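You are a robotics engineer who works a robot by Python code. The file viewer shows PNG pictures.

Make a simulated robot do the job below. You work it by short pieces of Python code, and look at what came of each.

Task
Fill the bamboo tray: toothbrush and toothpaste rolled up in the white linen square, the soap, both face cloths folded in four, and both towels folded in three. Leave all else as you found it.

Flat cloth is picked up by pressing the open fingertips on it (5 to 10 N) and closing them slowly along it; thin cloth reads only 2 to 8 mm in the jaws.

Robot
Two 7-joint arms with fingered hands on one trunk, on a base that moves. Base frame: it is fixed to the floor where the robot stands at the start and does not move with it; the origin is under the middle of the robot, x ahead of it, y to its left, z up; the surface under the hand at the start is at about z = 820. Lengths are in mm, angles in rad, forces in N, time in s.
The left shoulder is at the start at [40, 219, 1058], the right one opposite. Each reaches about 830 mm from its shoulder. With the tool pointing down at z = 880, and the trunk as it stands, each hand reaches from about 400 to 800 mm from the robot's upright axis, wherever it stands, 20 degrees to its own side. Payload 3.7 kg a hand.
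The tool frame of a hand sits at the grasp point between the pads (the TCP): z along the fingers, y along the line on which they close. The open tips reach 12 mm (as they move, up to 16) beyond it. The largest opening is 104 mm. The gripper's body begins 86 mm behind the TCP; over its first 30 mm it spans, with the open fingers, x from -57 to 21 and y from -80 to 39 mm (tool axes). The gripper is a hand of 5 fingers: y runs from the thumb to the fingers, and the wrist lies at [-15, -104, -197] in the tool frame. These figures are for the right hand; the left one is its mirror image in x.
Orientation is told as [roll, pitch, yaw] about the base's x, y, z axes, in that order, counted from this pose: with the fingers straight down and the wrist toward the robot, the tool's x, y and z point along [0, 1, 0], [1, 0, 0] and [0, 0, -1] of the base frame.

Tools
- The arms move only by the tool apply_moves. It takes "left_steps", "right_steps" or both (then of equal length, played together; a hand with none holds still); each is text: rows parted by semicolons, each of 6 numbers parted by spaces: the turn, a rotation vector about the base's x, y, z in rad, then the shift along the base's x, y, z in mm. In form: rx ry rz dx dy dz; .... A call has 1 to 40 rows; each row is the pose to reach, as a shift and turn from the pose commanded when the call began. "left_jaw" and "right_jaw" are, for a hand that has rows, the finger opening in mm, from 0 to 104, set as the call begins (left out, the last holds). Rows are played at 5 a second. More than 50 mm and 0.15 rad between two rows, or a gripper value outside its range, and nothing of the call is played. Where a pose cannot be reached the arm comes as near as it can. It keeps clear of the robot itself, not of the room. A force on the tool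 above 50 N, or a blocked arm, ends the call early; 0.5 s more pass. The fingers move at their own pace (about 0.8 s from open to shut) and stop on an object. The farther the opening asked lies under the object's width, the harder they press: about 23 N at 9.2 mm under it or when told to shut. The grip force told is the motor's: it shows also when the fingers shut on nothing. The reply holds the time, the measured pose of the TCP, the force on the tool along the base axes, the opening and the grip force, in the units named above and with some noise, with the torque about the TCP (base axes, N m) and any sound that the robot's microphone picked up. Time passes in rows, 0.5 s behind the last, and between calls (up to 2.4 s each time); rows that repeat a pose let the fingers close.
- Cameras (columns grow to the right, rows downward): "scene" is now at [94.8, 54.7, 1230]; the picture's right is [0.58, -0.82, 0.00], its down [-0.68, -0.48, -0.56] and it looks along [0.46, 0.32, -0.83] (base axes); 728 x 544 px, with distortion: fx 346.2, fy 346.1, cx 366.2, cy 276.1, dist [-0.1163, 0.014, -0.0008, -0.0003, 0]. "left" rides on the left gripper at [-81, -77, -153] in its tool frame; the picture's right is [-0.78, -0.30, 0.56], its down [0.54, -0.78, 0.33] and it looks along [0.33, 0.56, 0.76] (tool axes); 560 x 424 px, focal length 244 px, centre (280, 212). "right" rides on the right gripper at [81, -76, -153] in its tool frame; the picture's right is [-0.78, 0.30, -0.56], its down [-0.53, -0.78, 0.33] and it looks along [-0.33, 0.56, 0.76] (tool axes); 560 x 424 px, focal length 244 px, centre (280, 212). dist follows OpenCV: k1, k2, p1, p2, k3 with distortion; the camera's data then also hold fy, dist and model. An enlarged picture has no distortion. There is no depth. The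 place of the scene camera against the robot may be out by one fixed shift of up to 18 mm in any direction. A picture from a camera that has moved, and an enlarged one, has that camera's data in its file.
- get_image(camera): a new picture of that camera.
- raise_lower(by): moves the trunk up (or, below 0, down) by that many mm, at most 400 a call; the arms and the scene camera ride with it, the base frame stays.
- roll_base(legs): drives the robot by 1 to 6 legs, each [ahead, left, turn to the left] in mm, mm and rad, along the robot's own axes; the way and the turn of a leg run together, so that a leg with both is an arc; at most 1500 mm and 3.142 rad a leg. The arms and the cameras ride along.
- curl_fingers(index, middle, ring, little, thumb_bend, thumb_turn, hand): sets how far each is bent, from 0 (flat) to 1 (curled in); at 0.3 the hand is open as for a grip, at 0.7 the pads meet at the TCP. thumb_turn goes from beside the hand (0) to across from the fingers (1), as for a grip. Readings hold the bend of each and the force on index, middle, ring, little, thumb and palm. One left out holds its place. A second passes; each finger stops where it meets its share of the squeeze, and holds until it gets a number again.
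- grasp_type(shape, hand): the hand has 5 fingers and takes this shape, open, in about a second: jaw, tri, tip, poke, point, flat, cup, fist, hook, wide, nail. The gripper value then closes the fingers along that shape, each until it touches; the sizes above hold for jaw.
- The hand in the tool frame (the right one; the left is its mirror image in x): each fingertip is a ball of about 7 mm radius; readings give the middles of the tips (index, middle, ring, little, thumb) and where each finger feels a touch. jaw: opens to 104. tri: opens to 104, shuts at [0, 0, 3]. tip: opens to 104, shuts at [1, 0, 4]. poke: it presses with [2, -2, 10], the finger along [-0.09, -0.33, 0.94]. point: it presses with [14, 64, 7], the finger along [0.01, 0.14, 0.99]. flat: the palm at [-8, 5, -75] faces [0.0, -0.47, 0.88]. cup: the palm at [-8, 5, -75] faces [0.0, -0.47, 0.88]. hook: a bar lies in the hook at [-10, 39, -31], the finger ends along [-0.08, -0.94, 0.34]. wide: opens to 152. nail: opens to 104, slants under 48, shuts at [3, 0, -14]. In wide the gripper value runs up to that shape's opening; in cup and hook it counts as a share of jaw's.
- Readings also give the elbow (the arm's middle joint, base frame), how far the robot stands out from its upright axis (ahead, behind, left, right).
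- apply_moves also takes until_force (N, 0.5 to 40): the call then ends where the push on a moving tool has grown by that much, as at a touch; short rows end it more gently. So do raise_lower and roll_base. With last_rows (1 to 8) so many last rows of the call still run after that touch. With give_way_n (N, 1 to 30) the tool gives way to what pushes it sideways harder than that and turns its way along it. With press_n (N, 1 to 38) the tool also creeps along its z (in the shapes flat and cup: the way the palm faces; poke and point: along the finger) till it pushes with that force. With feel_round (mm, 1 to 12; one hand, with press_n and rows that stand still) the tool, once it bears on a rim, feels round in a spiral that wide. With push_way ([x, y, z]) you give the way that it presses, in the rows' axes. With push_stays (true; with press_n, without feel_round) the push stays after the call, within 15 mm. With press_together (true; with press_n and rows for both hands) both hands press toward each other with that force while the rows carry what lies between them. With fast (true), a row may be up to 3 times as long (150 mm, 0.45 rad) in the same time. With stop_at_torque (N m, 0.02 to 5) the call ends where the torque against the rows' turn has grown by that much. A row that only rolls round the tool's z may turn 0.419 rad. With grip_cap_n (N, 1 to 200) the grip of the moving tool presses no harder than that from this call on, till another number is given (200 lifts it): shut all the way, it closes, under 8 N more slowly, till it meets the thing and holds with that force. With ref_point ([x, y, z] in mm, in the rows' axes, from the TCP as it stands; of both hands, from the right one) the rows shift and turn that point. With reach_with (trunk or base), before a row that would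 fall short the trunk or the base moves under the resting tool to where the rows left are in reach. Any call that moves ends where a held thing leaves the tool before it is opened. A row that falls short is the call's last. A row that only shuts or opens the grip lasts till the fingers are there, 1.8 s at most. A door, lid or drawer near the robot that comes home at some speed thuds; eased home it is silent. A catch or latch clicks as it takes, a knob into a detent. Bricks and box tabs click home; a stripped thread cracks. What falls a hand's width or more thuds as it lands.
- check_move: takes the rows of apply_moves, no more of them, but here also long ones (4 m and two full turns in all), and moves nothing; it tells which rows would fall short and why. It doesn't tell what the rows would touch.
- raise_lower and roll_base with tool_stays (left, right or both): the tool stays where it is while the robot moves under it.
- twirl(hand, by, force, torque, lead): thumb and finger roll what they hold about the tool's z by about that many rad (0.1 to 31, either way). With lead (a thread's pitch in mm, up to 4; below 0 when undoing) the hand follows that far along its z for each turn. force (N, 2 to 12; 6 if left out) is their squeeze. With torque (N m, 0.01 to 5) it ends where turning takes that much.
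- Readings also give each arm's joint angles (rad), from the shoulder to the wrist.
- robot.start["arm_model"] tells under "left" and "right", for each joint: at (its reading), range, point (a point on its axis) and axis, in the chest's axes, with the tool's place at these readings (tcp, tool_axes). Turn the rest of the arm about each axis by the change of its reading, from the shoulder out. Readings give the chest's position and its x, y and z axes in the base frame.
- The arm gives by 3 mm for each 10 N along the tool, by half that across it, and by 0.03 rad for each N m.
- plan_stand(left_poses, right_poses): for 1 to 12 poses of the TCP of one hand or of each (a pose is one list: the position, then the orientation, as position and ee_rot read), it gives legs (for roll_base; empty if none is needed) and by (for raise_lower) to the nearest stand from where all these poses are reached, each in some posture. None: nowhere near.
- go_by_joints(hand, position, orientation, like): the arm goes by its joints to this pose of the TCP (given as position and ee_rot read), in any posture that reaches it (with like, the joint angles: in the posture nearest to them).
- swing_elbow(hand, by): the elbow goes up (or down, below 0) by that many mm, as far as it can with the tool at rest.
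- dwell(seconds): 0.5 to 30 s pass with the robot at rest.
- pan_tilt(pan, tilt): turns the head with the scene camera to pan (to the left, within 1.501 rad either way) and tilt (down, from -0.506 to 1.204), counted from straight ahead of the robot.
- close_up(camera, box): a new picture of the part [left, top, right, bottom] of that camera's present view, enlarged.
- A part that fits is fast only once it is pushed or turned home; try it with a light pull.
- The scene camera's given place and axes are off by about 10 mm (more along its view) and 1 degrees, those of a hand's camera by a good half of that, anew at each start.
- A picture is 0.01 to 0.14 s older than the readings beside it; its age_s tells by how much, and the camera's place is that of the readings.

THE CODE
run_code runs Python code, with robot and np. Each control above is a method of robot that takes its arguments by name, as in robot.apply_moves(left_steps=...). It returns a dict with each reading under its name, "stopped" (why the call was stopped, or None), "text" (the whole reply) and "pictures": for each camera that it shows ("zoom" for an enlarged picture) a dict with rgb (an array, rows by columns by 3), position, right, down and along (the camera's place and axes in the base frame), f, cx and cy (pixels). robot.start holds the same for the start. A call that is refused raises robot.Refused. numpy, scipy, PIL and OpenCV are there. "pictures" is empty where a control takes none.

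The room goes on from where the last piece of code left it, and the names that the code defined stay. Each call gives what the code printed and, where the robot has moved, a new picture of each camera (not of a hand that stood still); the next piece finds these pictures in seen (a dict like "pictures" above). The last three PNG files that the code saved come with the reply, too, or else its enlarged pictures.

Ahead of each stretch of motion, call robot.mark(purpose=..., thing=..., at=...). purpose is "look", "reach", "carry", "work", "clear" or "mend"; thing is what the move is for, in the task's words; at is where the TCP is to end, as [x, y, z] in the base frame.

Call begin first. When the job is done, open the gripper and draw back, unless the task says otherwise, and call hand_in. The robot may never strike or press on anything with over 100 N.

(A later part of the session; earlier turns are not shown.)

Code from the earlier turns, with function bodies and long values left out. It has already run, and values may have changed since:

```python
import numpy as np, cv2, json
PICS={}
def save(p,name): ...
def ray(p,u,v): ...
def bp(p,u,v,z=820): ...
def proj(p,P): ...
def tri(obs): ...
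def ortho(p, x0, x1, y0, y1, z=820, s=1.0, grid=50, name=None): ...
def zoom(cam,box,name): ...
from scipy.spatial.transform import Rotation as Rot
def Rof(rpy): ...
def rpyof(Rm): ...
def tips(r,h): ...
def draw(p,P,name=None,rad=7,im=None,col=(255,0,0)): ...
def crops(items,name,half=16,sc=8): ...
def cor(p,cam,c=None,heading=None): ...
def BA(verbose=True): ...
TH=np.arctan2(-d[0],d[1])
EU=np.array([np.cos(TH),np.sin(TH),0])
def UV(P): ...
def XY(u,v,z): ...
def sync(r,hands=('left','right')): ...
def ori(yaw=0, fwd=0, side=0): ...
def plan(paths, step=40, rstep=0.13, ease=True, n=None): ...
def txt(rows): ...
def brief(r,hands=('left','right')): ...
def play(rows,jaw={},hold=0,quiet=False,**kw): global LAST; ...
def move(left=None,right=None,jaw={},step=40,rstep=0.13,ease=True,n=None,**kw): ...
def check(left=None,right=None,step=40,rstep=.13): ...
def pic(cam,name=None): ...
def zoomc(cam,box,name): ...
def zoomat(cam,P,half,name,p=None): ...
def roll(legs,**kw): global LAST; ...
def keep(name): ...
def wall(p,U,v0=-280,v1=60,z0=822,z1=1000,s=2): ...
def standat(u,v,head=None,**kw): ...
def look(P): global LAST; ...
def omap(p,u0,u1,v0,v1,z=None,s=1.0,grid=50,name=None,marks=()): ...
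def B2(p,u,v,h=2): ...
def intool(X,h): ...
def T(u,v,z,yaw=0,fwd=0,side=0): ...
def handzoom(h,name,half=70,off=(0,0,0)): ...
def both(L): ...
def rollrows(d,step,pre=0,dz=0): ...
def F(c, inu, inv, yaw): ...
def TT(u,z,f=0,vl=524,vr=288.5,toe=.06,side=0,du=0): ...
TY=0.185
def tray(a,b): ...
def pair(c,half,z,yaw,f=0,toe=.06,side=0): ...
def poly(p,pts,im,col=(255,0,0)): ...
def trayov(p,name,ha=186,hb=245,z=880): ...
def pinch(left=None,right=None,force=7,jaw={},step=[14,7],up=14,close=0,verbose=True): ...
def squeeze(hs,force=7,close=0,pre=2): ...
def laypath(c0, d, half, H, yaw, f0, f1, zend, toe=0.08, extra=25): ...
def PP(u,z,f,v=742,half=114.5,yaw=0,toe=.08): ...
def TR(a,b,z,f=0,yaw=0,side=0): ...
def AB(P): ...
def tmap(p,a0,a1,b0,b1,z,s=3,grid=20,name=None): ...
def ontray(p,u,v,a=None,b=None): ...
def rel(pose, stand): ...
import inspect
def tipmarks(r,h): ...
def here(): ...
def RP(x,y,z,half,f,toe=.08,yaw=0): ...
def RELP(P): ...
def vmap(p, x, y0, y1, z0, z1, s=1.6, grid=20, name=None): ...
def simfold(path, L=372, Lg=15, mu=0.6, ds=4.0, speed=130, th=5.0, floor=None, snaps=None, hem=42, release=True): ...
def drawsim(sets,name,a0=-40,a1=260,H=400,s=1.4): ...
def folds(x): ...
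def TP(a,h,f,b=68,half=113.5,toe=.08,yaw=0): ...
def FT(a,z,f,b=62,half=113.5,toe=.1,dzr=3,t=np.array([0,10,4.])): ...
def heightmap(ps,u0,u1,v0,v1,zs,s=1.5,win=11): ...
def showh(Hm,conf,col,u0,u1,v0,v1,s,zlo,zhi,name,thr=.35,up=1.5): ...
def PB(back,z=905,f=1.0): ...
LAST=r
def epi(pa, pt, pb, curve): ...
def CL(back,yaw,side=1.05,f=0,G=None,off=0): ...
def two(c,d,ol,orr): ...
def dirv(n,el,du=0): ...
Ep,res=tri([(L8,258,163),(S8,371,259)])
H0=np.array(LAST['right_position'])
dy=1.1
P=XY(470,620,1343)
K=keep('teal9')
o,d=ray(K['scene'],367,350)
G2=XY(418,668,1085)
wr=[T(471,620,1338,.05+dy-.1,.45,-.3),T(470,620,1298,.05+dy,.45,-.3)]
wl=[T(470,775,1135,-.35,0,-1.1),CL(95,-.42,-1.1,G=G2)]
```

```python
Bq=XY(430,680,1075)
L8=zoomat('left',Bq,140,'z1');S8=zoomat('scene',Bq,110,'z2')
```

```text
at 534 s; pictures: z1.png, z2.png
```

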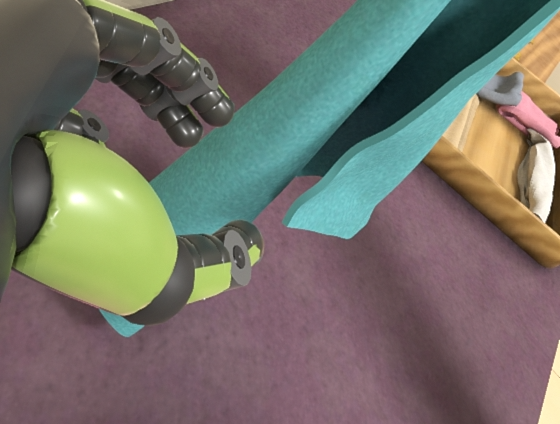

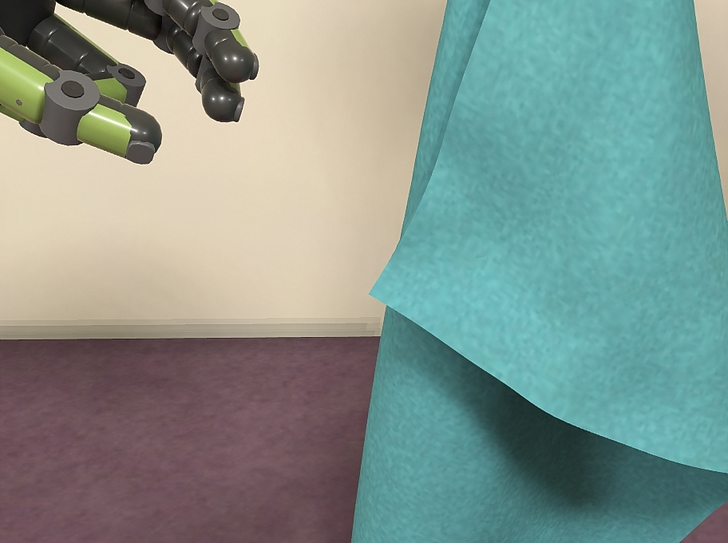

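```python
Ep,res=tri([(L8,287,226),(S8,369,293)]);print('E',UV(Ep),res)
for pt in[(385,265),(402,238),(430,175),(465,75)]: print('short',epi(S8,pt,L8,[(287,226),(300,203),(335,175),(365,148),(420,115),(480,75),(545,25)]))
for pt in[(390,306),(450,345),(520,395),(560,418)]: print('long',epi(S8,pt,L8,[(287,226),(320,233),(350,238),(365,228),(373,210)]))
L9=zoomat('left',Bq,140,'z1');S9=zoomat('scene',Bq,110,'z2')
```

```text
E [ 423.5  680.3 1072.9] [np.float64(0.09157592999999718), np.float64(0.09157593000001155)]
short (array([ 427.2,  674.6, 1081.7]), 0.0)
short (array([ 428.1,  668.5, 1091.7]), 0.0)
short (array([ 428.1,  658.7, 1114.7]), 0.0)
short (array([ 424.7,  647.3, 1149.4]), 0.1)
long (array([ 420. ,  673. , 1069.6]), 0.0)
long (array([ 410. ,  652.4, 1059.8]), 0.0)
long (array([ 402.4,  628.3, 1044. ]), 0.0)
long (array([ 395. ,  614.8, 1039.4]), 0.0)
at 537 s; pictures: z1.png, z2.png
```

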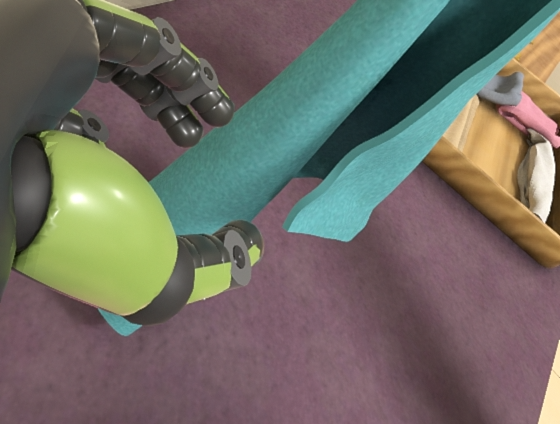

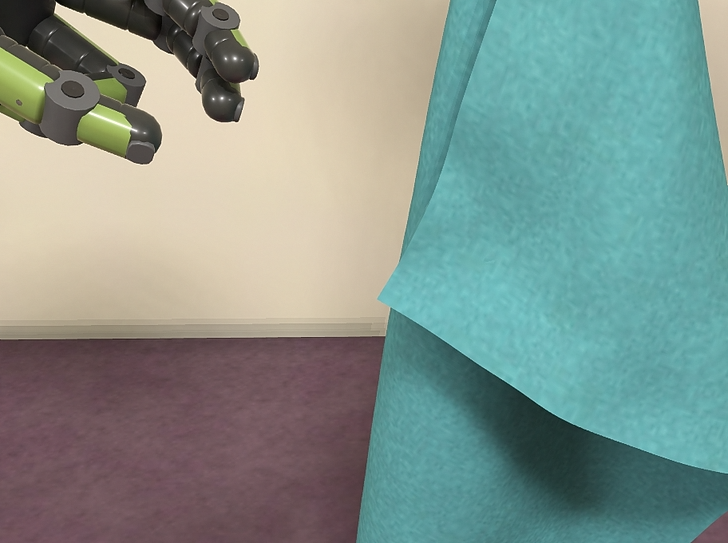

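```python
G=XY(418,652,1083)
W=[CL(50,-.44,-1.12,G=G),CL(0,-.45,-1.12,G=G)]
robot.mark(purpose='reach',thing='teal towel',at=list(map(float,W[-1][0])))
r=move(left=W,step=[18,12])
print(np.array([UV(t) for t in tips(r,'left')[[0,1,4]]]))
handzoom('left','z1',90);zoomat('scene',G,80,'z2')
```

```text
t 539.3 stopped: None
  left uvz [ 422.7  653.8 1085.1] rpy [-1.121, -0.001, -0.346] F [-0.6, -0.6, 0.3] open 37.1 grip 0.2 ff [0.0, 0.0, 0.1, 0.0, 0.0, 0.0]
  > left joints allow a turn about the tool's z of: [2.269, -2.094]
[[ 442.   635.5 1091.6]
 [ 446.5  642.7 1076.2]
 [ 397.5  663.1 1084.2]]
at 540 s; pictures: scene, left, z1.png, z2.png
```

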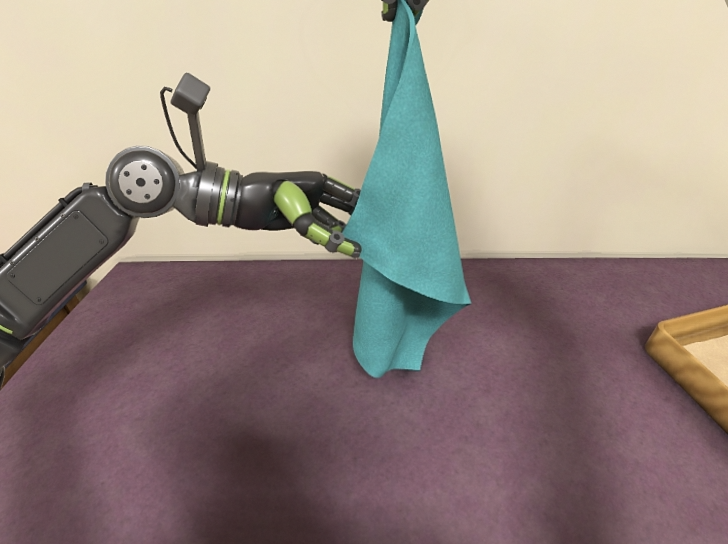

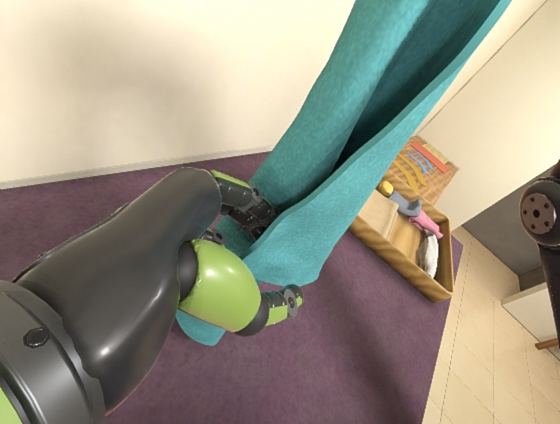

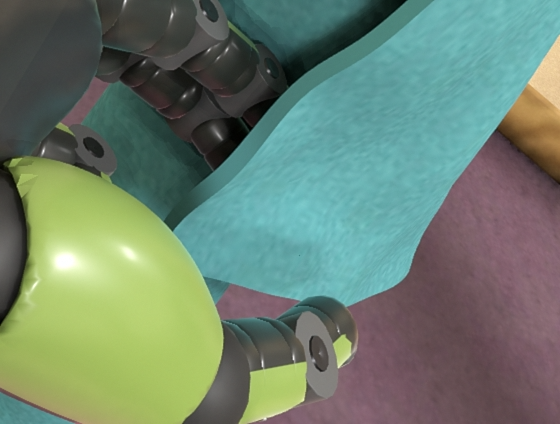

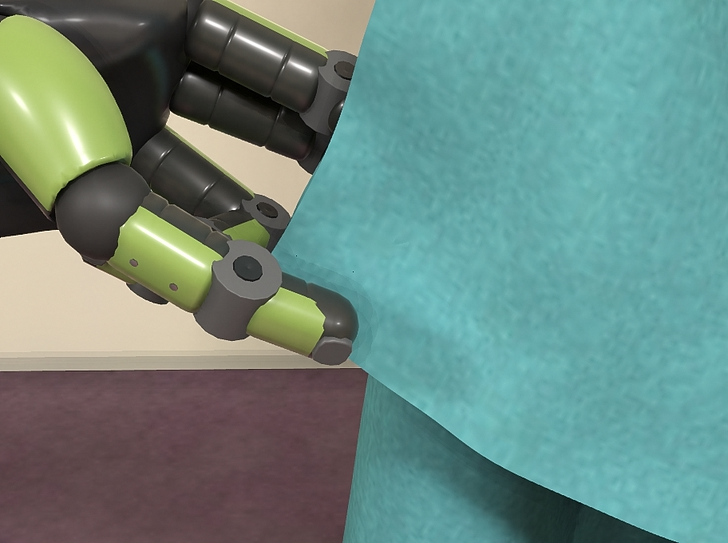

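```python
r=move(left=[(None,None)],hold=2,jaw={'left':0},quiet=True)
print(r['left_opening'],r['left_gripper_force'],r['left_fingertips'])
robot.mark(purpose='work',thing='teal towel',at=list(map(float,XY(500,548,1320))))
W=[two((460,655,1220),dirv(221,-1.1,-.12),(-.4,.05,-1.0),(.9,.45,-.27)),two((480,660,1275),dirv(224,-.55,-.04),(-.25,.28,-.55),(.45,.48,-.1)),two((500,662,1318),dirv(228,0),(-.1,.5,-.1),(.1,.5,.1))]
check(**both(W),step=28,rstep=.1)
r=move(**both(W),step=26,rstep=.1)
zz=zoomc('scene',[130,0,600,351],'z1')
```

```text
0.0 23.3 [[-8.5, 0.8, 4.0], [8.4, 1.2, 5.0], [25.0, -6.9, -59.5], [35.3, -7.8, -64.8], [1.1, -9.7, 4.3]]
15 rows: every row is in reach
left fingertips at the last pose, as now bent (base frame): [[422.0, 814.0, 1316.0], [424.0, 830.0, 1314.0], [386.0, 853.0, 1364.0], [383.0, 865.0, 1368.0], [413.0, 823.0, 1310.0]]
right fingertips at the last pose, as now bent (base frame): [[444.0, 606.0, 1316.0], [449.0, 590.0, 1314.0], [416.0, 559.0, 1371.0], [416.0, 546.0, 1374.0], [436.0, 594.0, 1310.0]]
t 546.7 stopped: None
  left uvz [ 500.4  775.2 1318.9] rpy [-0.106, -0.5, -0.001] F [-0.6, -0.3, -0.8] open 0.0 grip 23.2 ff [0.1, 0.0, 0.1, 0.0, 0.0, 0.0]
  right uvz [ 501.2  548.5 1318.5] rpy [0.099, -0.504, 0.198] F [0.0, -0.7, -0.2] open 0.1 grip 23.1 ff [0.0, 0.1, 0.1, 0.0, 0.0, 0.0]
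  > left joints allow a turn about the tool's z of: [1.396, -1.571]
  > right joints allow a turn about the tool's z of: [1.396, -1.396]
at 547 s; pictures: scene, right, left, z1.png
```

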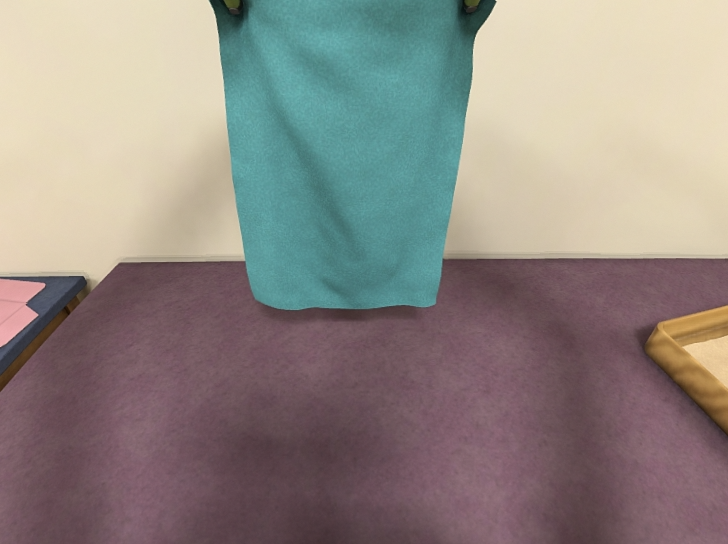

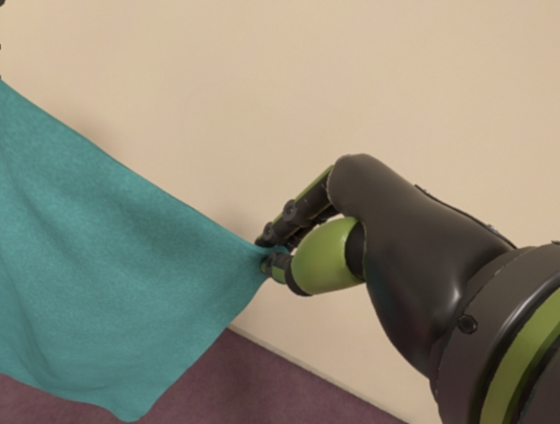

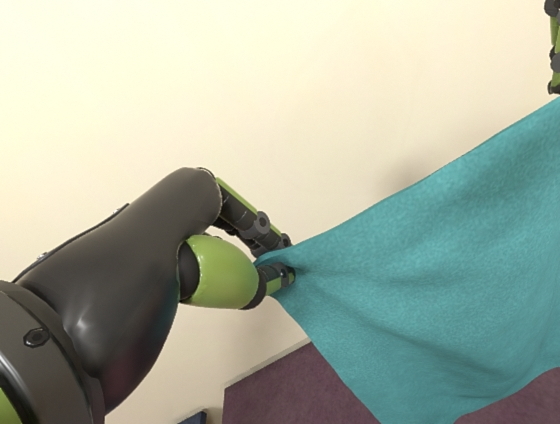

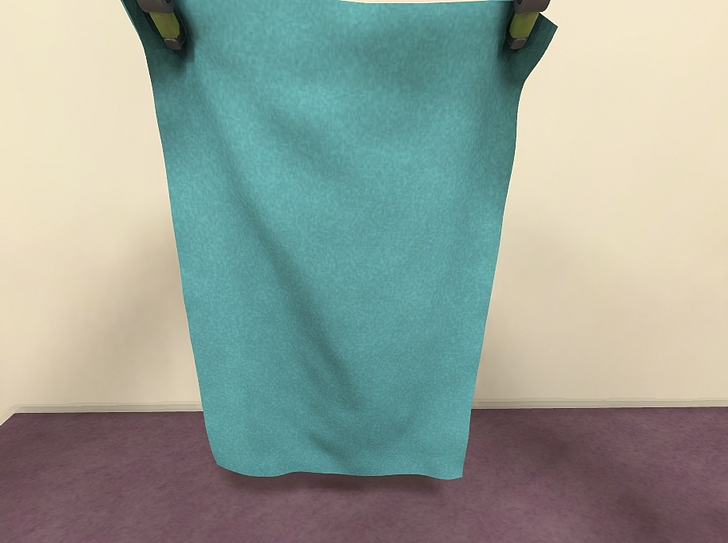

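```python
S8=zoomc('scene',[230,170,460,342],'z1');R8=zoomc('right',[60,330,190,424],'z2');L8=zoomc('left',[320,330,480,424],'z3');print(LAST['left_fingertips'],LAST['right_fingertips'])
```

```text
[[-9.0, -0.7, 2.4], [7.5, 1.3, 4.4], [25.3, -5.6, -66.2], [37.0, -6.0, -70.3], [0.8, -9.3, 4.4]] [[9.8, 1.4, 4.0], [-7.6, 2.5, 4.6], [-25.4, -3.8, -65.9], [-37.9, -4.5, -70.7], [-0.8, -9.4, 2.1]]
at 550 s; pictures: z1.png, z2.png, z3.png
```

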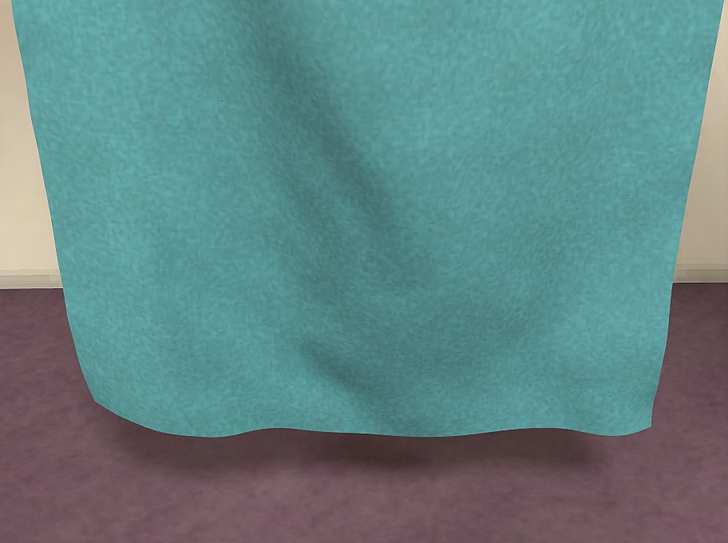

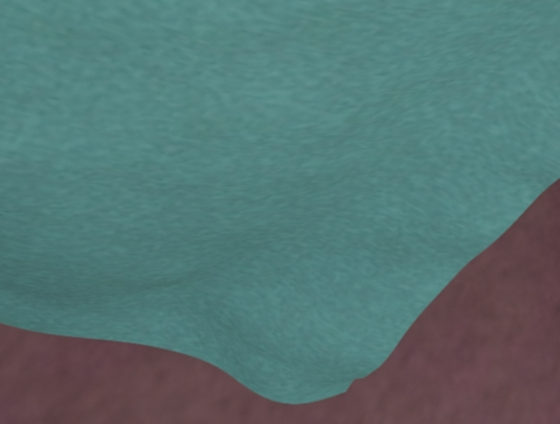

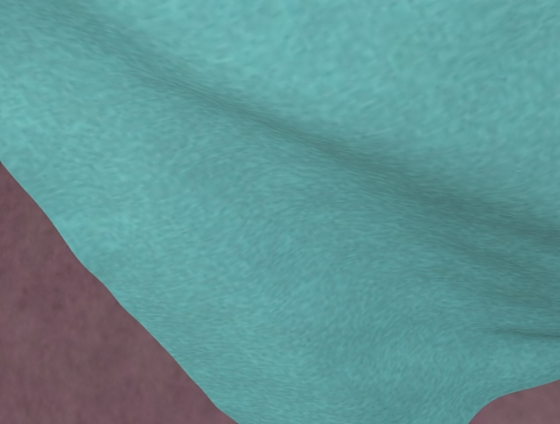

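```python
X,res=tri([(S8,651,427),(R8,348,390)]);print(UV(X),res)
X,res=tri([(S8,555,428),(R8,190,357)]);print(UV(X),res)
src=inspect.getsource(simfold).replace('floor=None','obst=()').replace("        v+=dt*(fo/m-6*v)","""        if len(obst):
            dd=x[:,None]-OB[None,:,:2];dl=np.sqrt((dd*dd).sum(2));pen=np.maximum(OB[None,:,2]+th/2-dl,0)*kc*.3
            kk=pen.argmax(1);ii=np.arange(N);pen=pen[ii,kk];n=dd[ii,kk]/dl[ii,kk][:,None]
            vt=v-(v*n).sum(1)[:,None]*n;sp=np.sqrt((vt*vt).sum(1))+1e-9
            fo+=pen[:,None]*n-vt/sp[:,None]*np.minimum(mu*pen,sp*m/dt*.5)[:,None]
        v+=dt*(fo/m-6*v)""").replace("kc=3e7;","kc=3e7;OB=np.array(obst,float);")
exec(src)
OBS=[(-118,14,16),(-128,15,16),(-138,15,16),(-148,14,16)]+[(a,0,6) for a in range(15,40,3)]+[(a,15,11) for a in range(38,150,5)]
pth=[(-150,425,.4),(-120,400,.35),(-70,365,.3),(-15,332,.2),(22,305,.1),(25,272,.1),(0,238,.1),(-55,195,0),(-105,150,0),(-118,115,0),(-100,85,-.1),(-50,62,-.25),(0,42,-.45)]
sets=[]
for L,Lg,mu in[(395,10,1.1),(395,14,1.1),(388,12,.8),(402,12,1.1)]:
    o=simfold(pth,L=L,Lg=Lg,mu=mu,speed=100,th=5.5,obst=OBS);sets.append((o,f'L {L} Lg {Lg}'));print(folds(o[9]),folds(o[-1]))
drawsim(sets,'z1',a0=-180,a1=80,s=1.3,H=300)
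```

```text
[527.2 531.7 897.6] [np.float64(1.1648563038185902), np.float64(1.16485630381841)]
[515.6 586.3 907.4] [np.float64(2.013471983987001), np.float64(2.0134719839868116)]
('free end -151', [(4, 172), (-128, 332)], 'pinch -118') ('free end -149', [(-99, 60), (-99, 64), (7, 176), (-93, 284)], 'pinch 0')
('free end -114', [(-125, 12), (6, 168), (-132, 340)], 'pinch -118') ('free end -113', [(-124, 16), (10, 172), (-94, 284)], 'pinch 0')
('free end -140', [(3, 164), (-131, 324)], 'pinch -118') ('free end -139', [(7, 168), (-94, 276)], 'pinch 0')
('free end -142', [(8, 172), (-130, 336)], 'pinch -118') ('free end -141', [(11, 176), (-93, 288)], 'pinch 0')
at 550 s; pictures: z1.png
```

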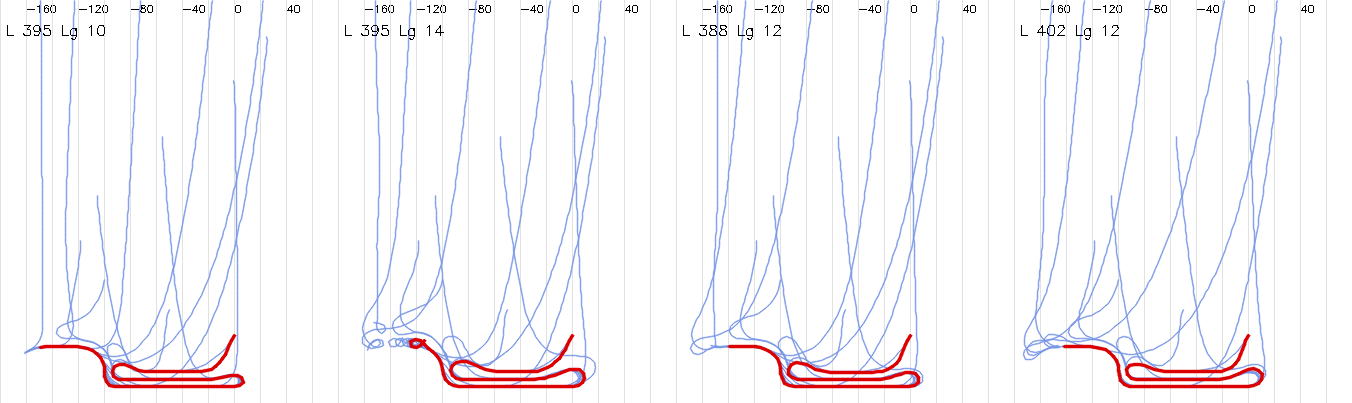

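```python
pth=[(-108,455,.35),(-98,425,.3),(-55,400,.3),(-10,370,.2),(28,335,.1),(46,300,.1),(36,262,.1),(-20,215,0),(-85,172,0),(-115,130,0),(-105,95,-.1),(-55,66,-.25),(10,44,-.45)]
sets=[]
for L,Lg,mu in[(410,10,1.1),(410,14,1.1),(403,12,.8),(417,12,1.1)]:
    o=simfold(pth,L=L,Lg=Lg,mu=mu,speed=90,th=5.5,obst=OBS);sets.append((o,f'L {L} Lg {Lg}'));print(folds(o[4]),folds(o[9]),folds(o[-1]))
drawsim(sets,'z1',a0=-170,a1=90,s=1.3,H=300)
```

```text
('free end -96', [(28, 404)], 'pinch 28') ('free end -96', [(38, 148), (-115, 404)], 'pinch -115') ('free end -96', [(39, 148), (-89, 292)], 'pinch 10')
('free end -94', [(28, 404)], 'pinch 28') ('free end -94', [(33, 140), (-115, 404)], 'pinch -115') ('free end -94', [(33, 140), (-90, 288)], 'pinch 10')
('free end -92', [(28, 400)], 'pinch 28') ('free end -92', [(31, 136), (-115, 400)], 'pinch -115') ('free end -92', [(31, 136), (-92, 284)], 'pinch 10')
('free end -99', [(28, 412)], 'pinch 28') ('free end -99', [(39, 152), (-115, 412)], 'pinch -115') ('free end -99', [(39, 152), (-89, 300)], 'pinch 10')
at 550 s; pictures: z1.png
```

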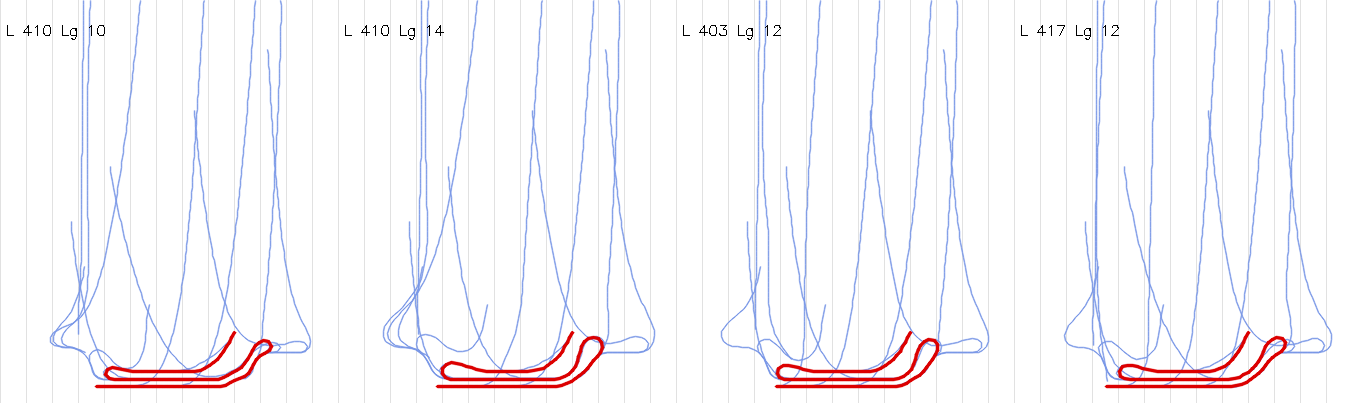

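```python
pth=[(-112,458,.35),(-103,428,.3),(-60,402,.3),(-15,370,.2),(22,335,.1),(36,300,.1),(24,262,.1),(-30,215,0),(-92,172,0),(-120,132,0),(-110,97,-.1),(-60,68,-.25),(4,46,-.45)]
sets=[]
for L,Lg,mu in[(410,10,1.1),(410,14,1.1),(403,12,.8),(417,12,1.1)]:
    o=simfold(pth,L=L,Lg=Lg,mu=mu,speed=90,th=5.5,obst=OBS);sets.append((o,f'L {L} Lg {Lg}'));print(folds(o[4]),folds(o[9]),folds(o[-1]))
drawsim(sets,'z1',a0=-170,a1=90,s=1.3,H=300)
def TQ(a,h,f,b=80,half=117,toe=.06,yaw=0,side=.08): return pair(tray(a,b),half,824+h+4,TY+yaw,f,toe,side)
for ST in[(-240,85,-.2),(-210,80,-.2),(-260,70,-.1)]:
    W=[{k:rel(w[k],ST) for k in w} for w in [TQ(*p) for p in pth]]
    print(ST,RELP(W[9]['left'][0]),RELP(W[-1]['right'][0]));check(**both(W),step=45)
```

```text
('free end -100', [(22, 404)], 'pinch 22') ('free end -100', [(30, 144), (-120, 404)], 'pinch -120') ('free end -100', [(29, 144), (-97, 288)], 'pinch 4')
('free end -95', [(22, 404)], 'pinch 22') ('free end -95', [(30, 136), (-120, 404)], 'pinch -120') ('free end -95', [(30, 136), (-97, 288)], 'pinch 4')
('free end -95', [(22, 400)], 'pinch 22') ('free end -95', [(29, 136), (-120, 400)], 'pinch -120') ('free end -95', [(29, 136), (-98, 284)], 'pinch 4')
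('free end -99', [(22, 412)], 'pinch 22') ('free end -99', [(32, 144), (-120, 412)], 'pinch -120') ('free end -99', [(32, 144), (-96, 296)], 'pinch 4')
(-240, 85, -0.2) [428.1  41.4 960. ] [ 630.9 -128.9  874. ]
24 rows: every row is in reach
left fingertips at the last pose, as now bent (base frame): [[426.0, 785.0, 872.0], [419.0, 800.0, 868.0], [432.0, 831.0, 934.0], [427.0, 842.0, 937.0], [414.0, 790.0, 874.0]]
right fingertips at the last pose, as now bent (base frame): [[527.0, 595.0, 871.0], [535.0, 581.0, 868.0], [568.0, 574.0, 933.0], [575.0, 564.0, 937.0], [523.0, 581.0, 876.0]]
(-210, 80, -0.2) [397.7  40.4 960. ] [ 600.5 -129.9  874. ]
27 rows: every row is in reach
left fingertips at the last pose, as now bent (base frame): [[396.0, 781.0, 872.0], [389.0, 796.0, 868.0], [402.0, 827.0, 934.0], [397.0, 838.0, 937.0], [384.0, 787.0, 874.0]]
right fingertips at the last pose, as now bent (base frame): [[497.0, 591.0, 871.0], [505.0, 577.0, 868.0], [538.0, 570.0, 933.0], [545.0, 560.0, 937.0], [493.0, 578.0, 876.0]]
(-260, 70, -0.1) [448.5  15.4 960. ] [ 633.3 -174.3  874. ]
24 rows: every row is in reach
left fingertips at the last pose, as now bent (base frame): [[453.0, 750.0, 872.0], [447.0, 765.0, 868.0], [464.0, 795.0, 934.0], [460.0, 806.0, 937.0], [442.0, 756.0, 874.0]]
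right fingertips at the last pose, as now bent (base frame): [[534.0, 551.0, 871.0], [541.0, 535.0, 868.0], [573.0, 525.0, 933.0], [579.0, 515.0, 937.0], [530.0, 537.0, 876.0]]
at 550 s; pictures: scene, z1.png
```

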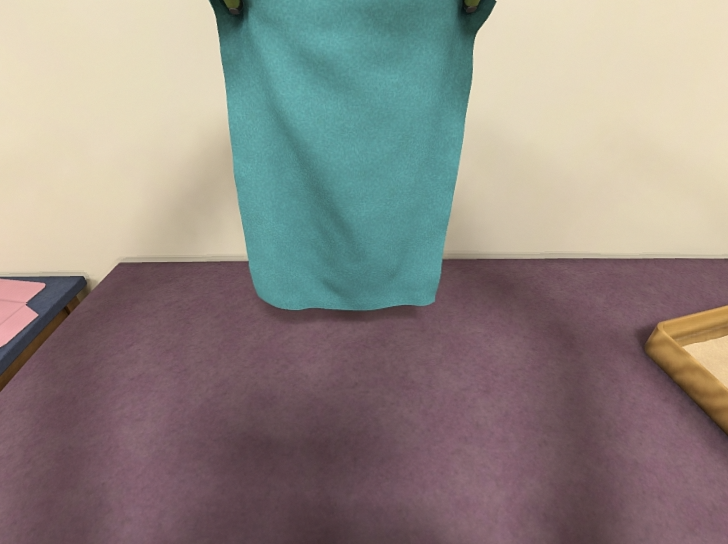

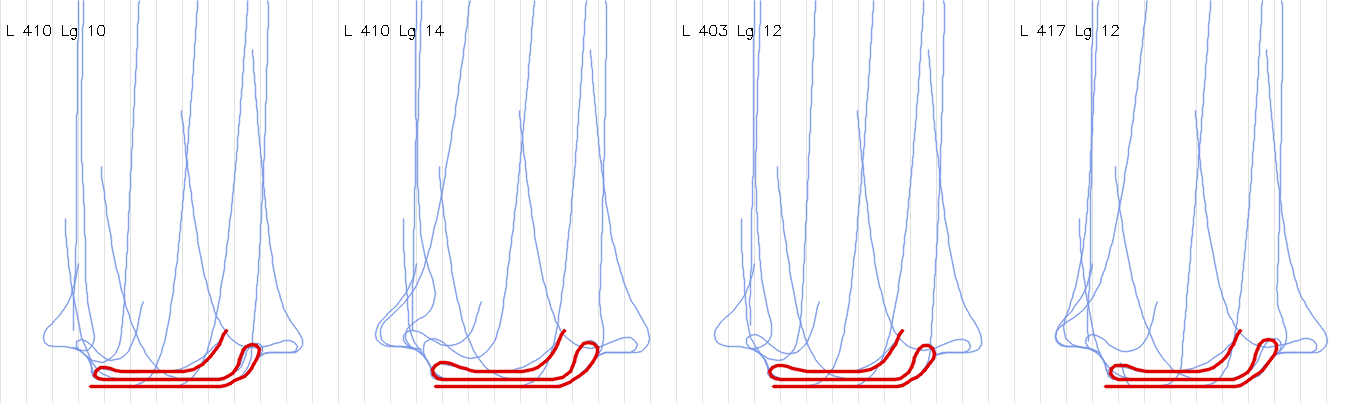

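```python
ST=(-228,84,-.2)
robot.mark(purpose='carry',thing='teal towel',at=list(map(float,TQ(4,46,-.45)['right'][0])))
r=standat(ST[0],ST[1],TH+ST[2])
brief(r);print(AB(np.array(r['left_position'])),AB(np.array(r['right_position'])))
W=[TQ(*p) for p in pth];check(**both(W),step=45)
```

```text
base [-232.4, 65.1, -0.107] None
stand uv [-224.7   88.2] -0.20781487169491625
t 553.7 stopped: None
  left uvz [ 325.6   90.3 1318. ] rpy [-0.106, -0.5, -0.193] F [0.1, 0.2, -0.5] open 0.0 grip 23.2 ff [0.0, 0.1, 0.0, 0.1, 0.0, 0.1]
  right uvz [ 282.2 -132.8 1318.5] rpy [0.103, -0.505, 0.004] F [-1.2, -1.2, -0.5] open 0.1 grip 23.1 ff [0.0, 0.0, 0.0, 0.0, 0.0, 0.1]
[  24.6  220.5 1318. ] [ -59.1    9.3 1318.5]
24 rows: every row is in reach
left fingertips at the last pose, as now bent (base frame): [[302.0, 85.0, 872.0], [298.0, 102.0, 869.0], [317.0, 129.0, 934.0], [315.0, 141.0, 937.0], [291.0, 93.0, 875.0]]
right fingertips at the last pose, as now bent (base frame): [[364.0, -121.0, 870.0], [370.0, -137.0, 868.0], [401.0, -150.0, 933.0], [406.0, -161.0, 937.0], [359.0, -135.0, 875.0]]
at 554 s; pictures: scene, right, left
```

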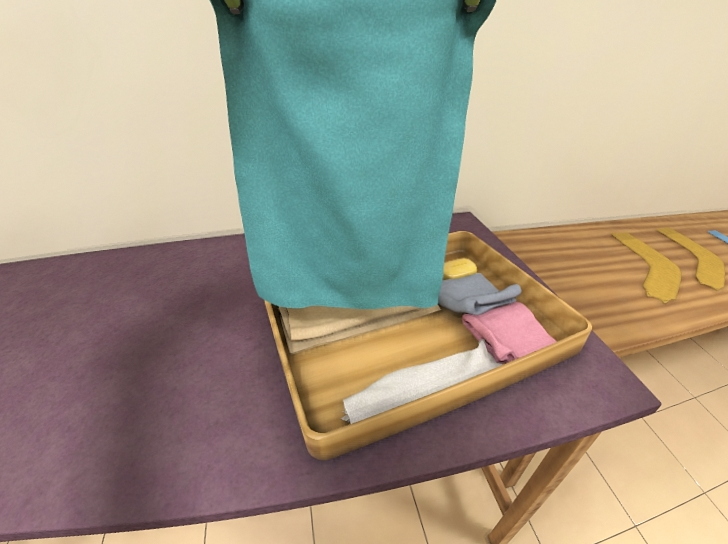

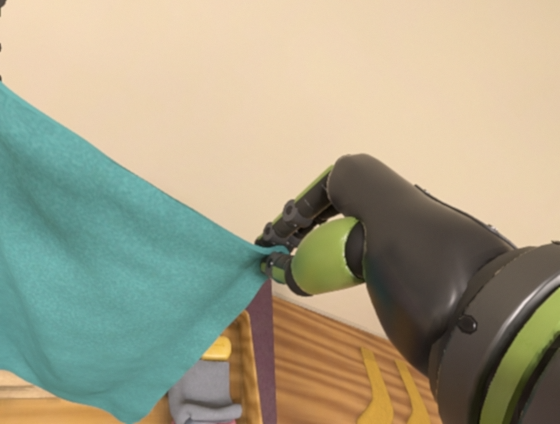

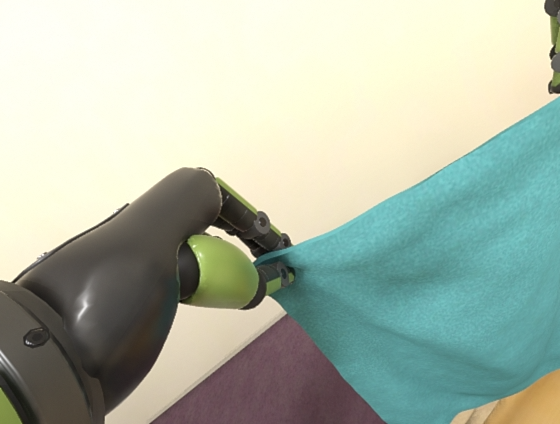

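```python
robot.mark(purpose='work',thing='teal towel',at=list(map(float,TQ(4,46,-.45)['right'][0])))
r=move(**both([TQ(-85,482,.42,82,115.5,yaw=-.07),TQ(-104,462,.35,80),TQ(-103,440,.33,80)]),step=[16,12,10],rstep=.055)
z=zoomc('scene',[260,290,520,450],'z1')
```

```text
t 557.6 stopped: None
  left uvz [ 204.2   44.1 1269.8] rpy [-0.077, -0.334, 0.226] F [0.8, -1.4, 0.7] open 0.0 grip 23.1 ff [0.0, 0.1, 0.1, 0.0, 0.0, 0.0]
  right uvz [ 247.5 -186.2 1268. ] rpy [0.079, -0.329, 0.347] F [0.5, 0.3, -0.2] open 0.1 grip 22.5 ff [0.1, 0.0, 0.0, 0.1, 0.1, 0.0]
  > left joints allow a turn about the tool's z of: [2.443, -1.047]
  > right joints allow a turn about the tool's z of: [1.92, -1.222]
at 558 s; pictures: scene, right, left, z1.png
```

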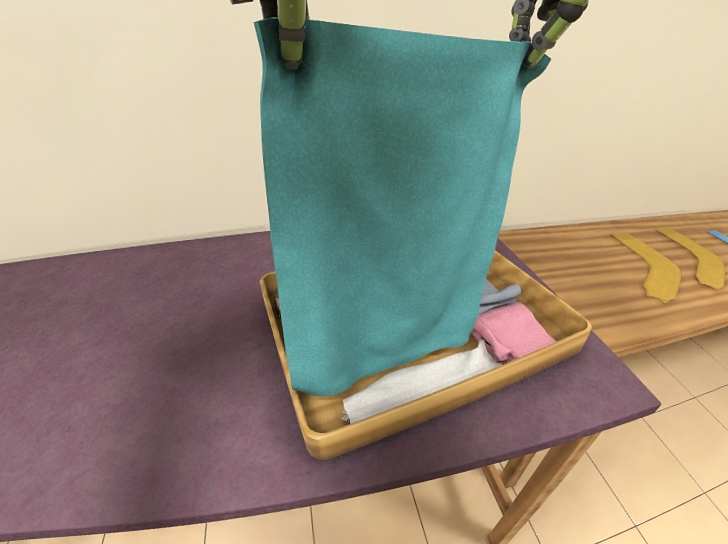

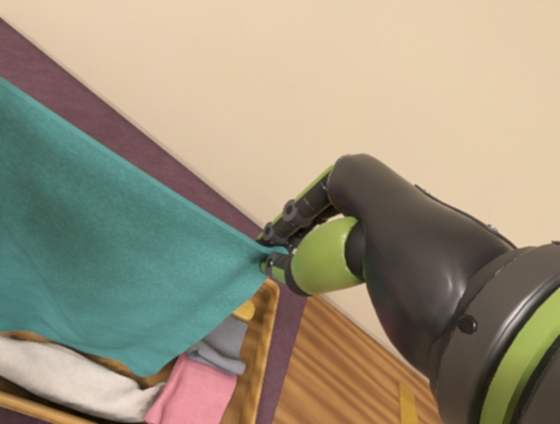

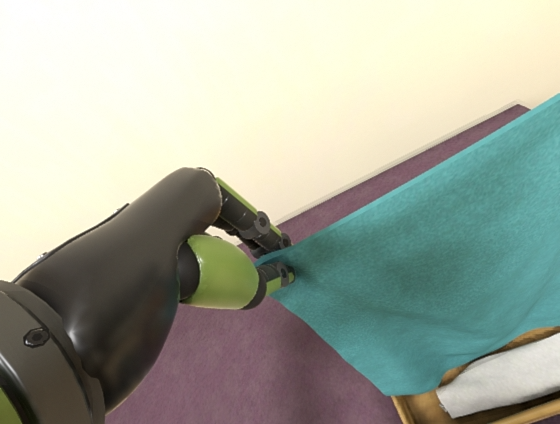

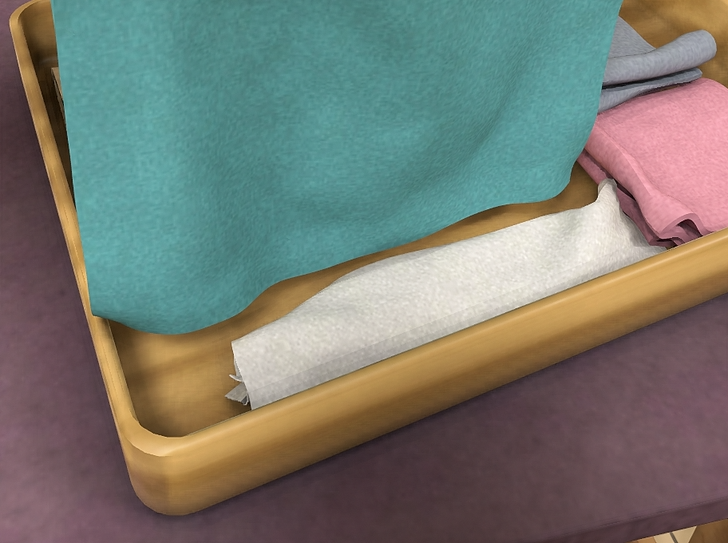

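```python
S8=zoomc('scene',[270,355,390,445],'z1');L8=zoomc('left',[360,345,480,424],'z2');S9=zoomc('scene',[420,305,510,372],'z3');R8=zoomc('right',[90,320,220,418],'z0')
```

```text
at 559 s; pictures: z2.png, z3.png, z0.png
```

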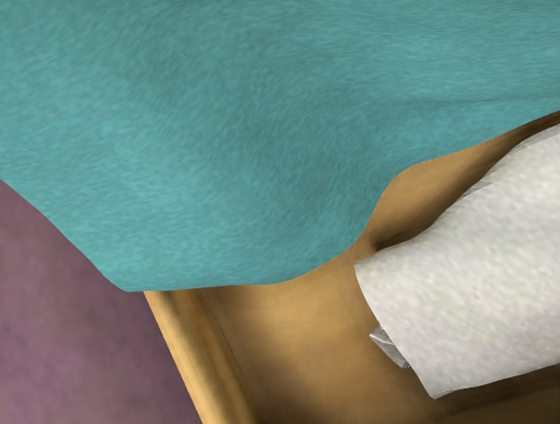

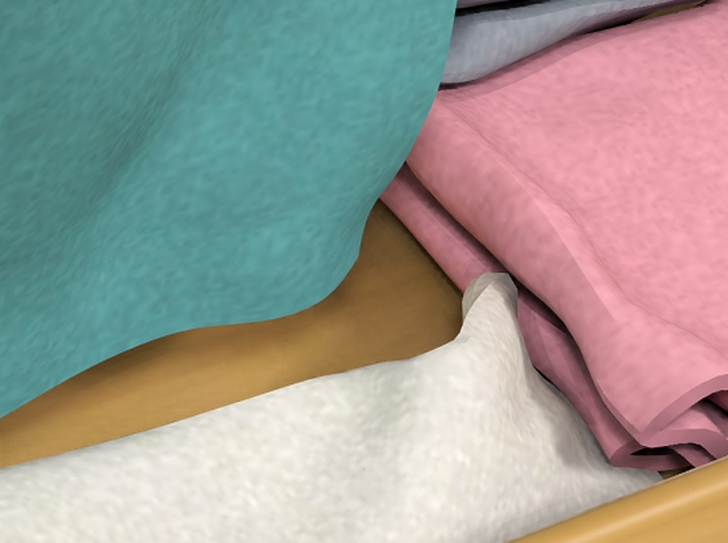

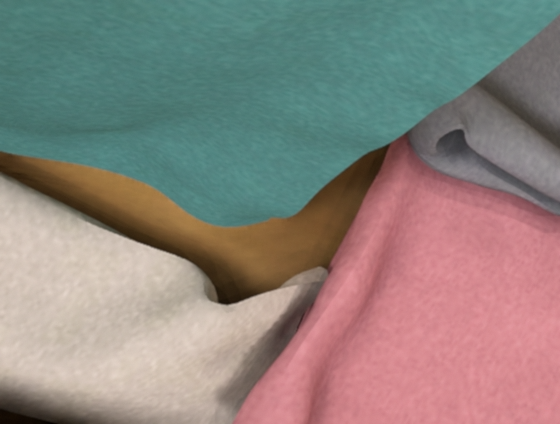

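```python
r=move(**both([TQ(-106,462,.33,66),TQ(-108,458,.33,62),TQ(-108,436,.33,66)]),step=[12,6,9])
z=zoomc('scene',[260,290,520,450],'z1')
```

```text
t 560.8 stopped: None
  left uvz [ 200.9   27.7 1263.6] rpy [-0.084, -0.331, 0.227] F [-0.2, -0.7, -0.3] open 0.0 grip 22.6 ff [0.0, 0.0, 0.0, 0.0, 0.1, 0.1]
  right uvz [ 245.4 -200.1 1263.2] rpy [0.079, -0.329, 0.347] F [-0.5, 0.1, -0.2] open 0.1 grip 23.3 ff [0.0, 0.0, 0.1, 0.0, 0.1, 0.1]
  > left joints allow a turn about the tool's z of: [2.443, -1.047]
  > right joints allow a turn about the tool's z of: [1.92, -1.222]
at 561 s; pictures: scene, right, left, z1.png
```

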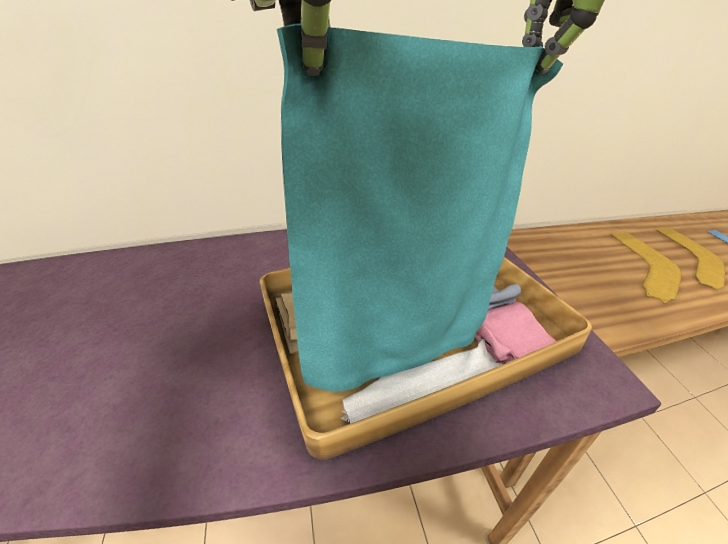

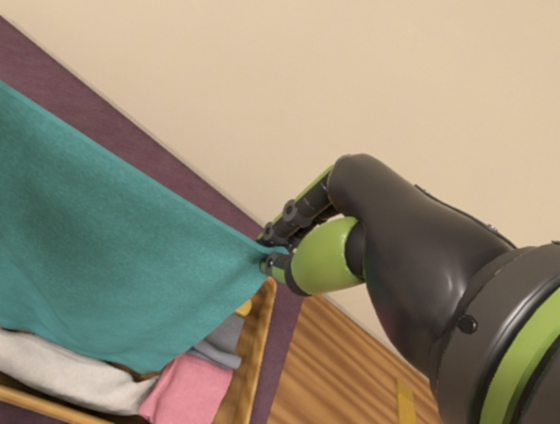

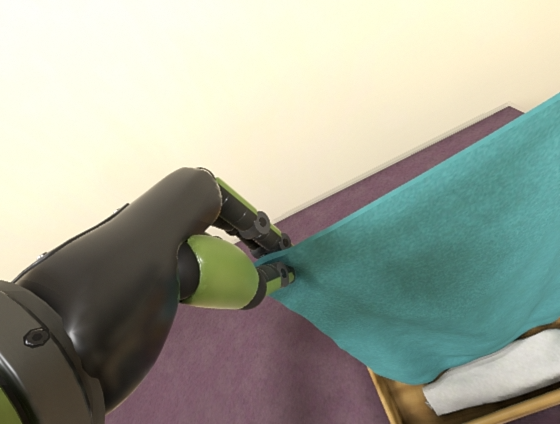

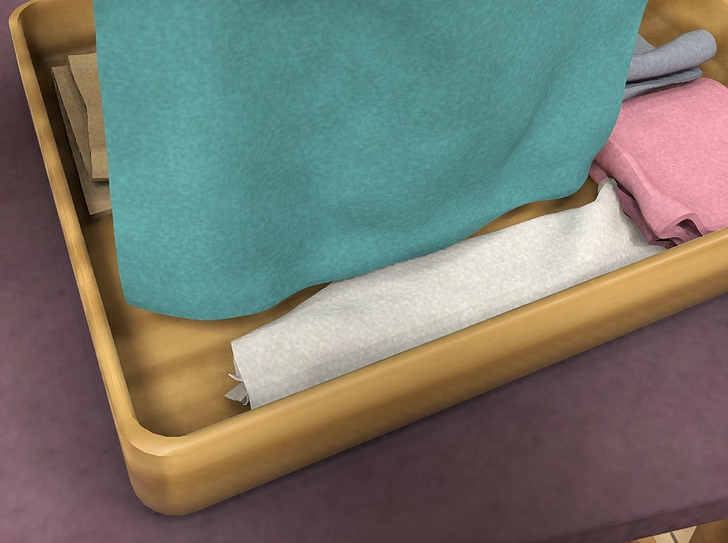

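```python
r=move(**both([TQ(-101,418,.3,71),TQ(-60,400,.3,73),TQ(-15,370,.2,74),TQ(22,335,.1,74)]),step=[11,16,18,18],rstep=.07)
z=zoomc('scene',[260,290,520,450],'z1')
tmap(z,-180,100,-130,260,829,s=2,name='z2')
```

```text
t 565.0 stopped: None
  left uvz [ 327.6   61.3 1164.3] rpy [-0.084, -0.1, 0.221] F [0.3, -0.5, -0.1] open 0.0 grip 23.2 ff [0.0, 0.0, 0.0, 0.0, 0.1, 0.0]
  right uvz [ 371.2 -167.3 1162.7] rpy [0.078, -0.102, 0.343] F [0.7, 0.7, -0.9] open 0.1 grip 23.4 ff [0.1, 0.0, 0.0, 0.0, 0.0, 0.0]
  > left joints allow a turn about the tool's z of: [2.094, -1.047]
  > right joints allow a turn about the tool's z of: [1.222, -0.349]
at 565 s; pictures: scene, right, left, z1.png, z2.png
```

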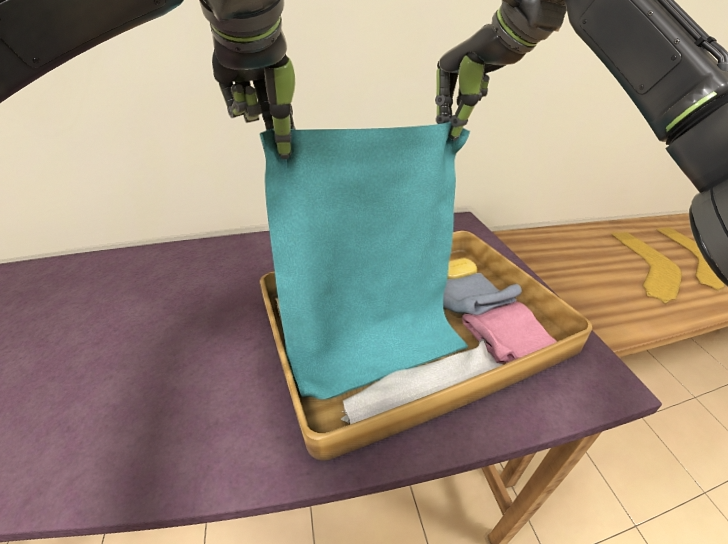

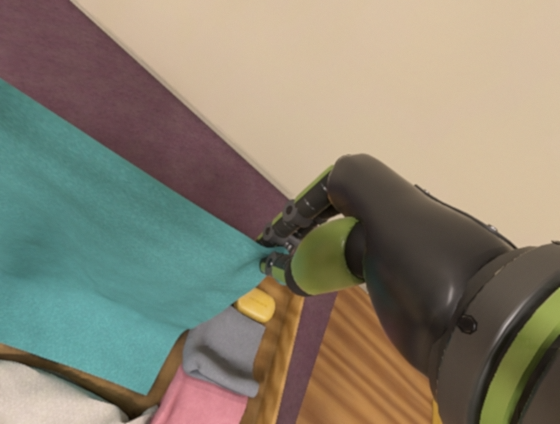

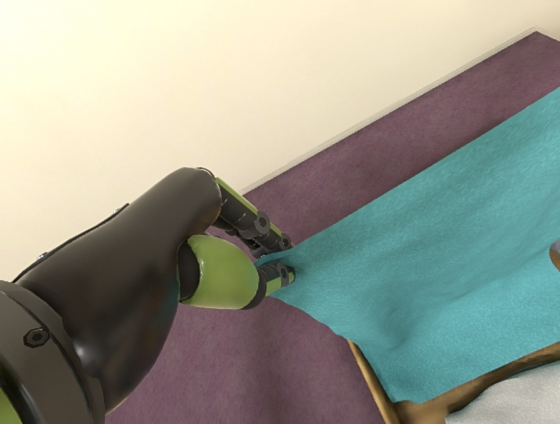

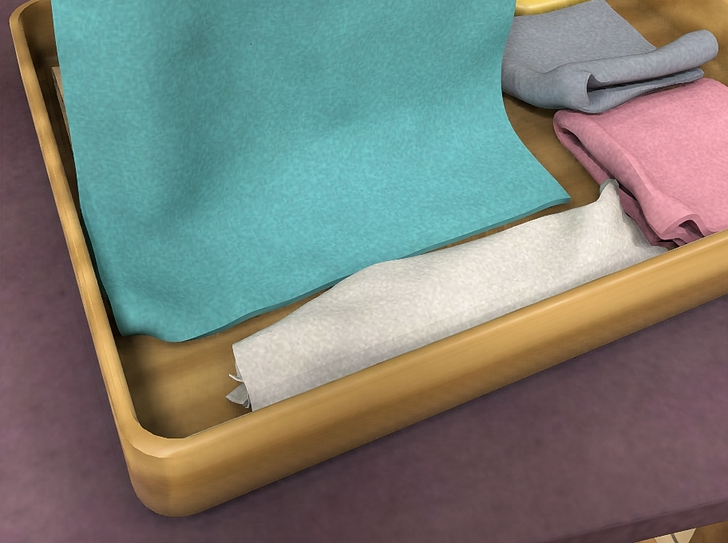

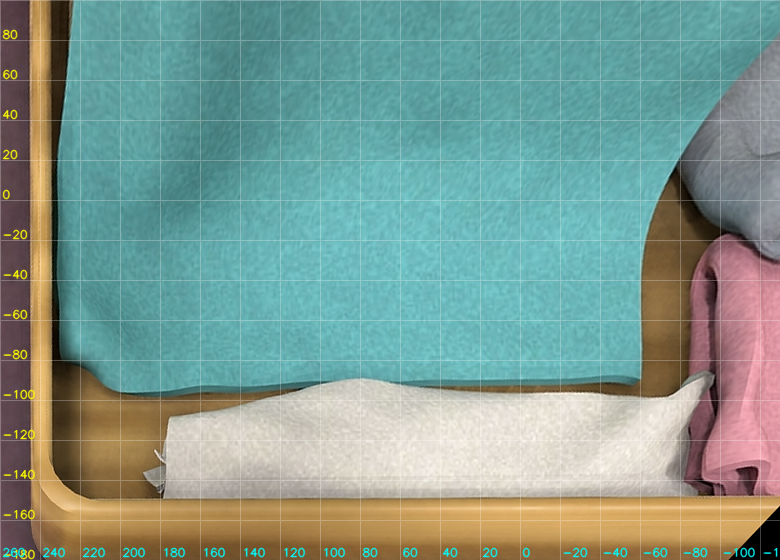

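```python
r=move(**both([TQ(37,300,.1,71),TQ(26,262,.1,69),TQ(-28,215,0,69),TQ(-90,172,0,69),TQ(-117,134,0,69)]),step=19,rstep=.07)
PL=pic('left');PR=pic('right')
tmap(PL,-180,100,-130,260,848,s=2,name='z1');tmap(PR,-180,100,-130,260,848,s=2,name='z2')
z=zoomc('scene',[260,270,520,450],'z3')
```

```text
t 570.3 stopped: None
  left uvz [192.4  31.6 962.2] rpy [-0.078, -0.002, 0.225] F [-0.1, -0.6, -0.5] open 0.0 grip 22.8 ff [0.0, 0.0, 0.0, 0.0, 0.0, 0.0]
  right uvz [ 235.9 -199.3  961.8] rpy [0.076, 0.005, 0.345] F [0.5, 0.5, -0.1] open 0.1 grip 23.0 ff [0.1, 0.0, 0.0, 0.0, 0.1, 0.0]
  > left joints allow a turn about the tool's z of: [4.363, -1.92]
  > right joints allow a turn about the tool's z of: [2.967, -1.92]
at 571 s; pictures: scene, right, left, z1.png, z2.png, z3.png
```

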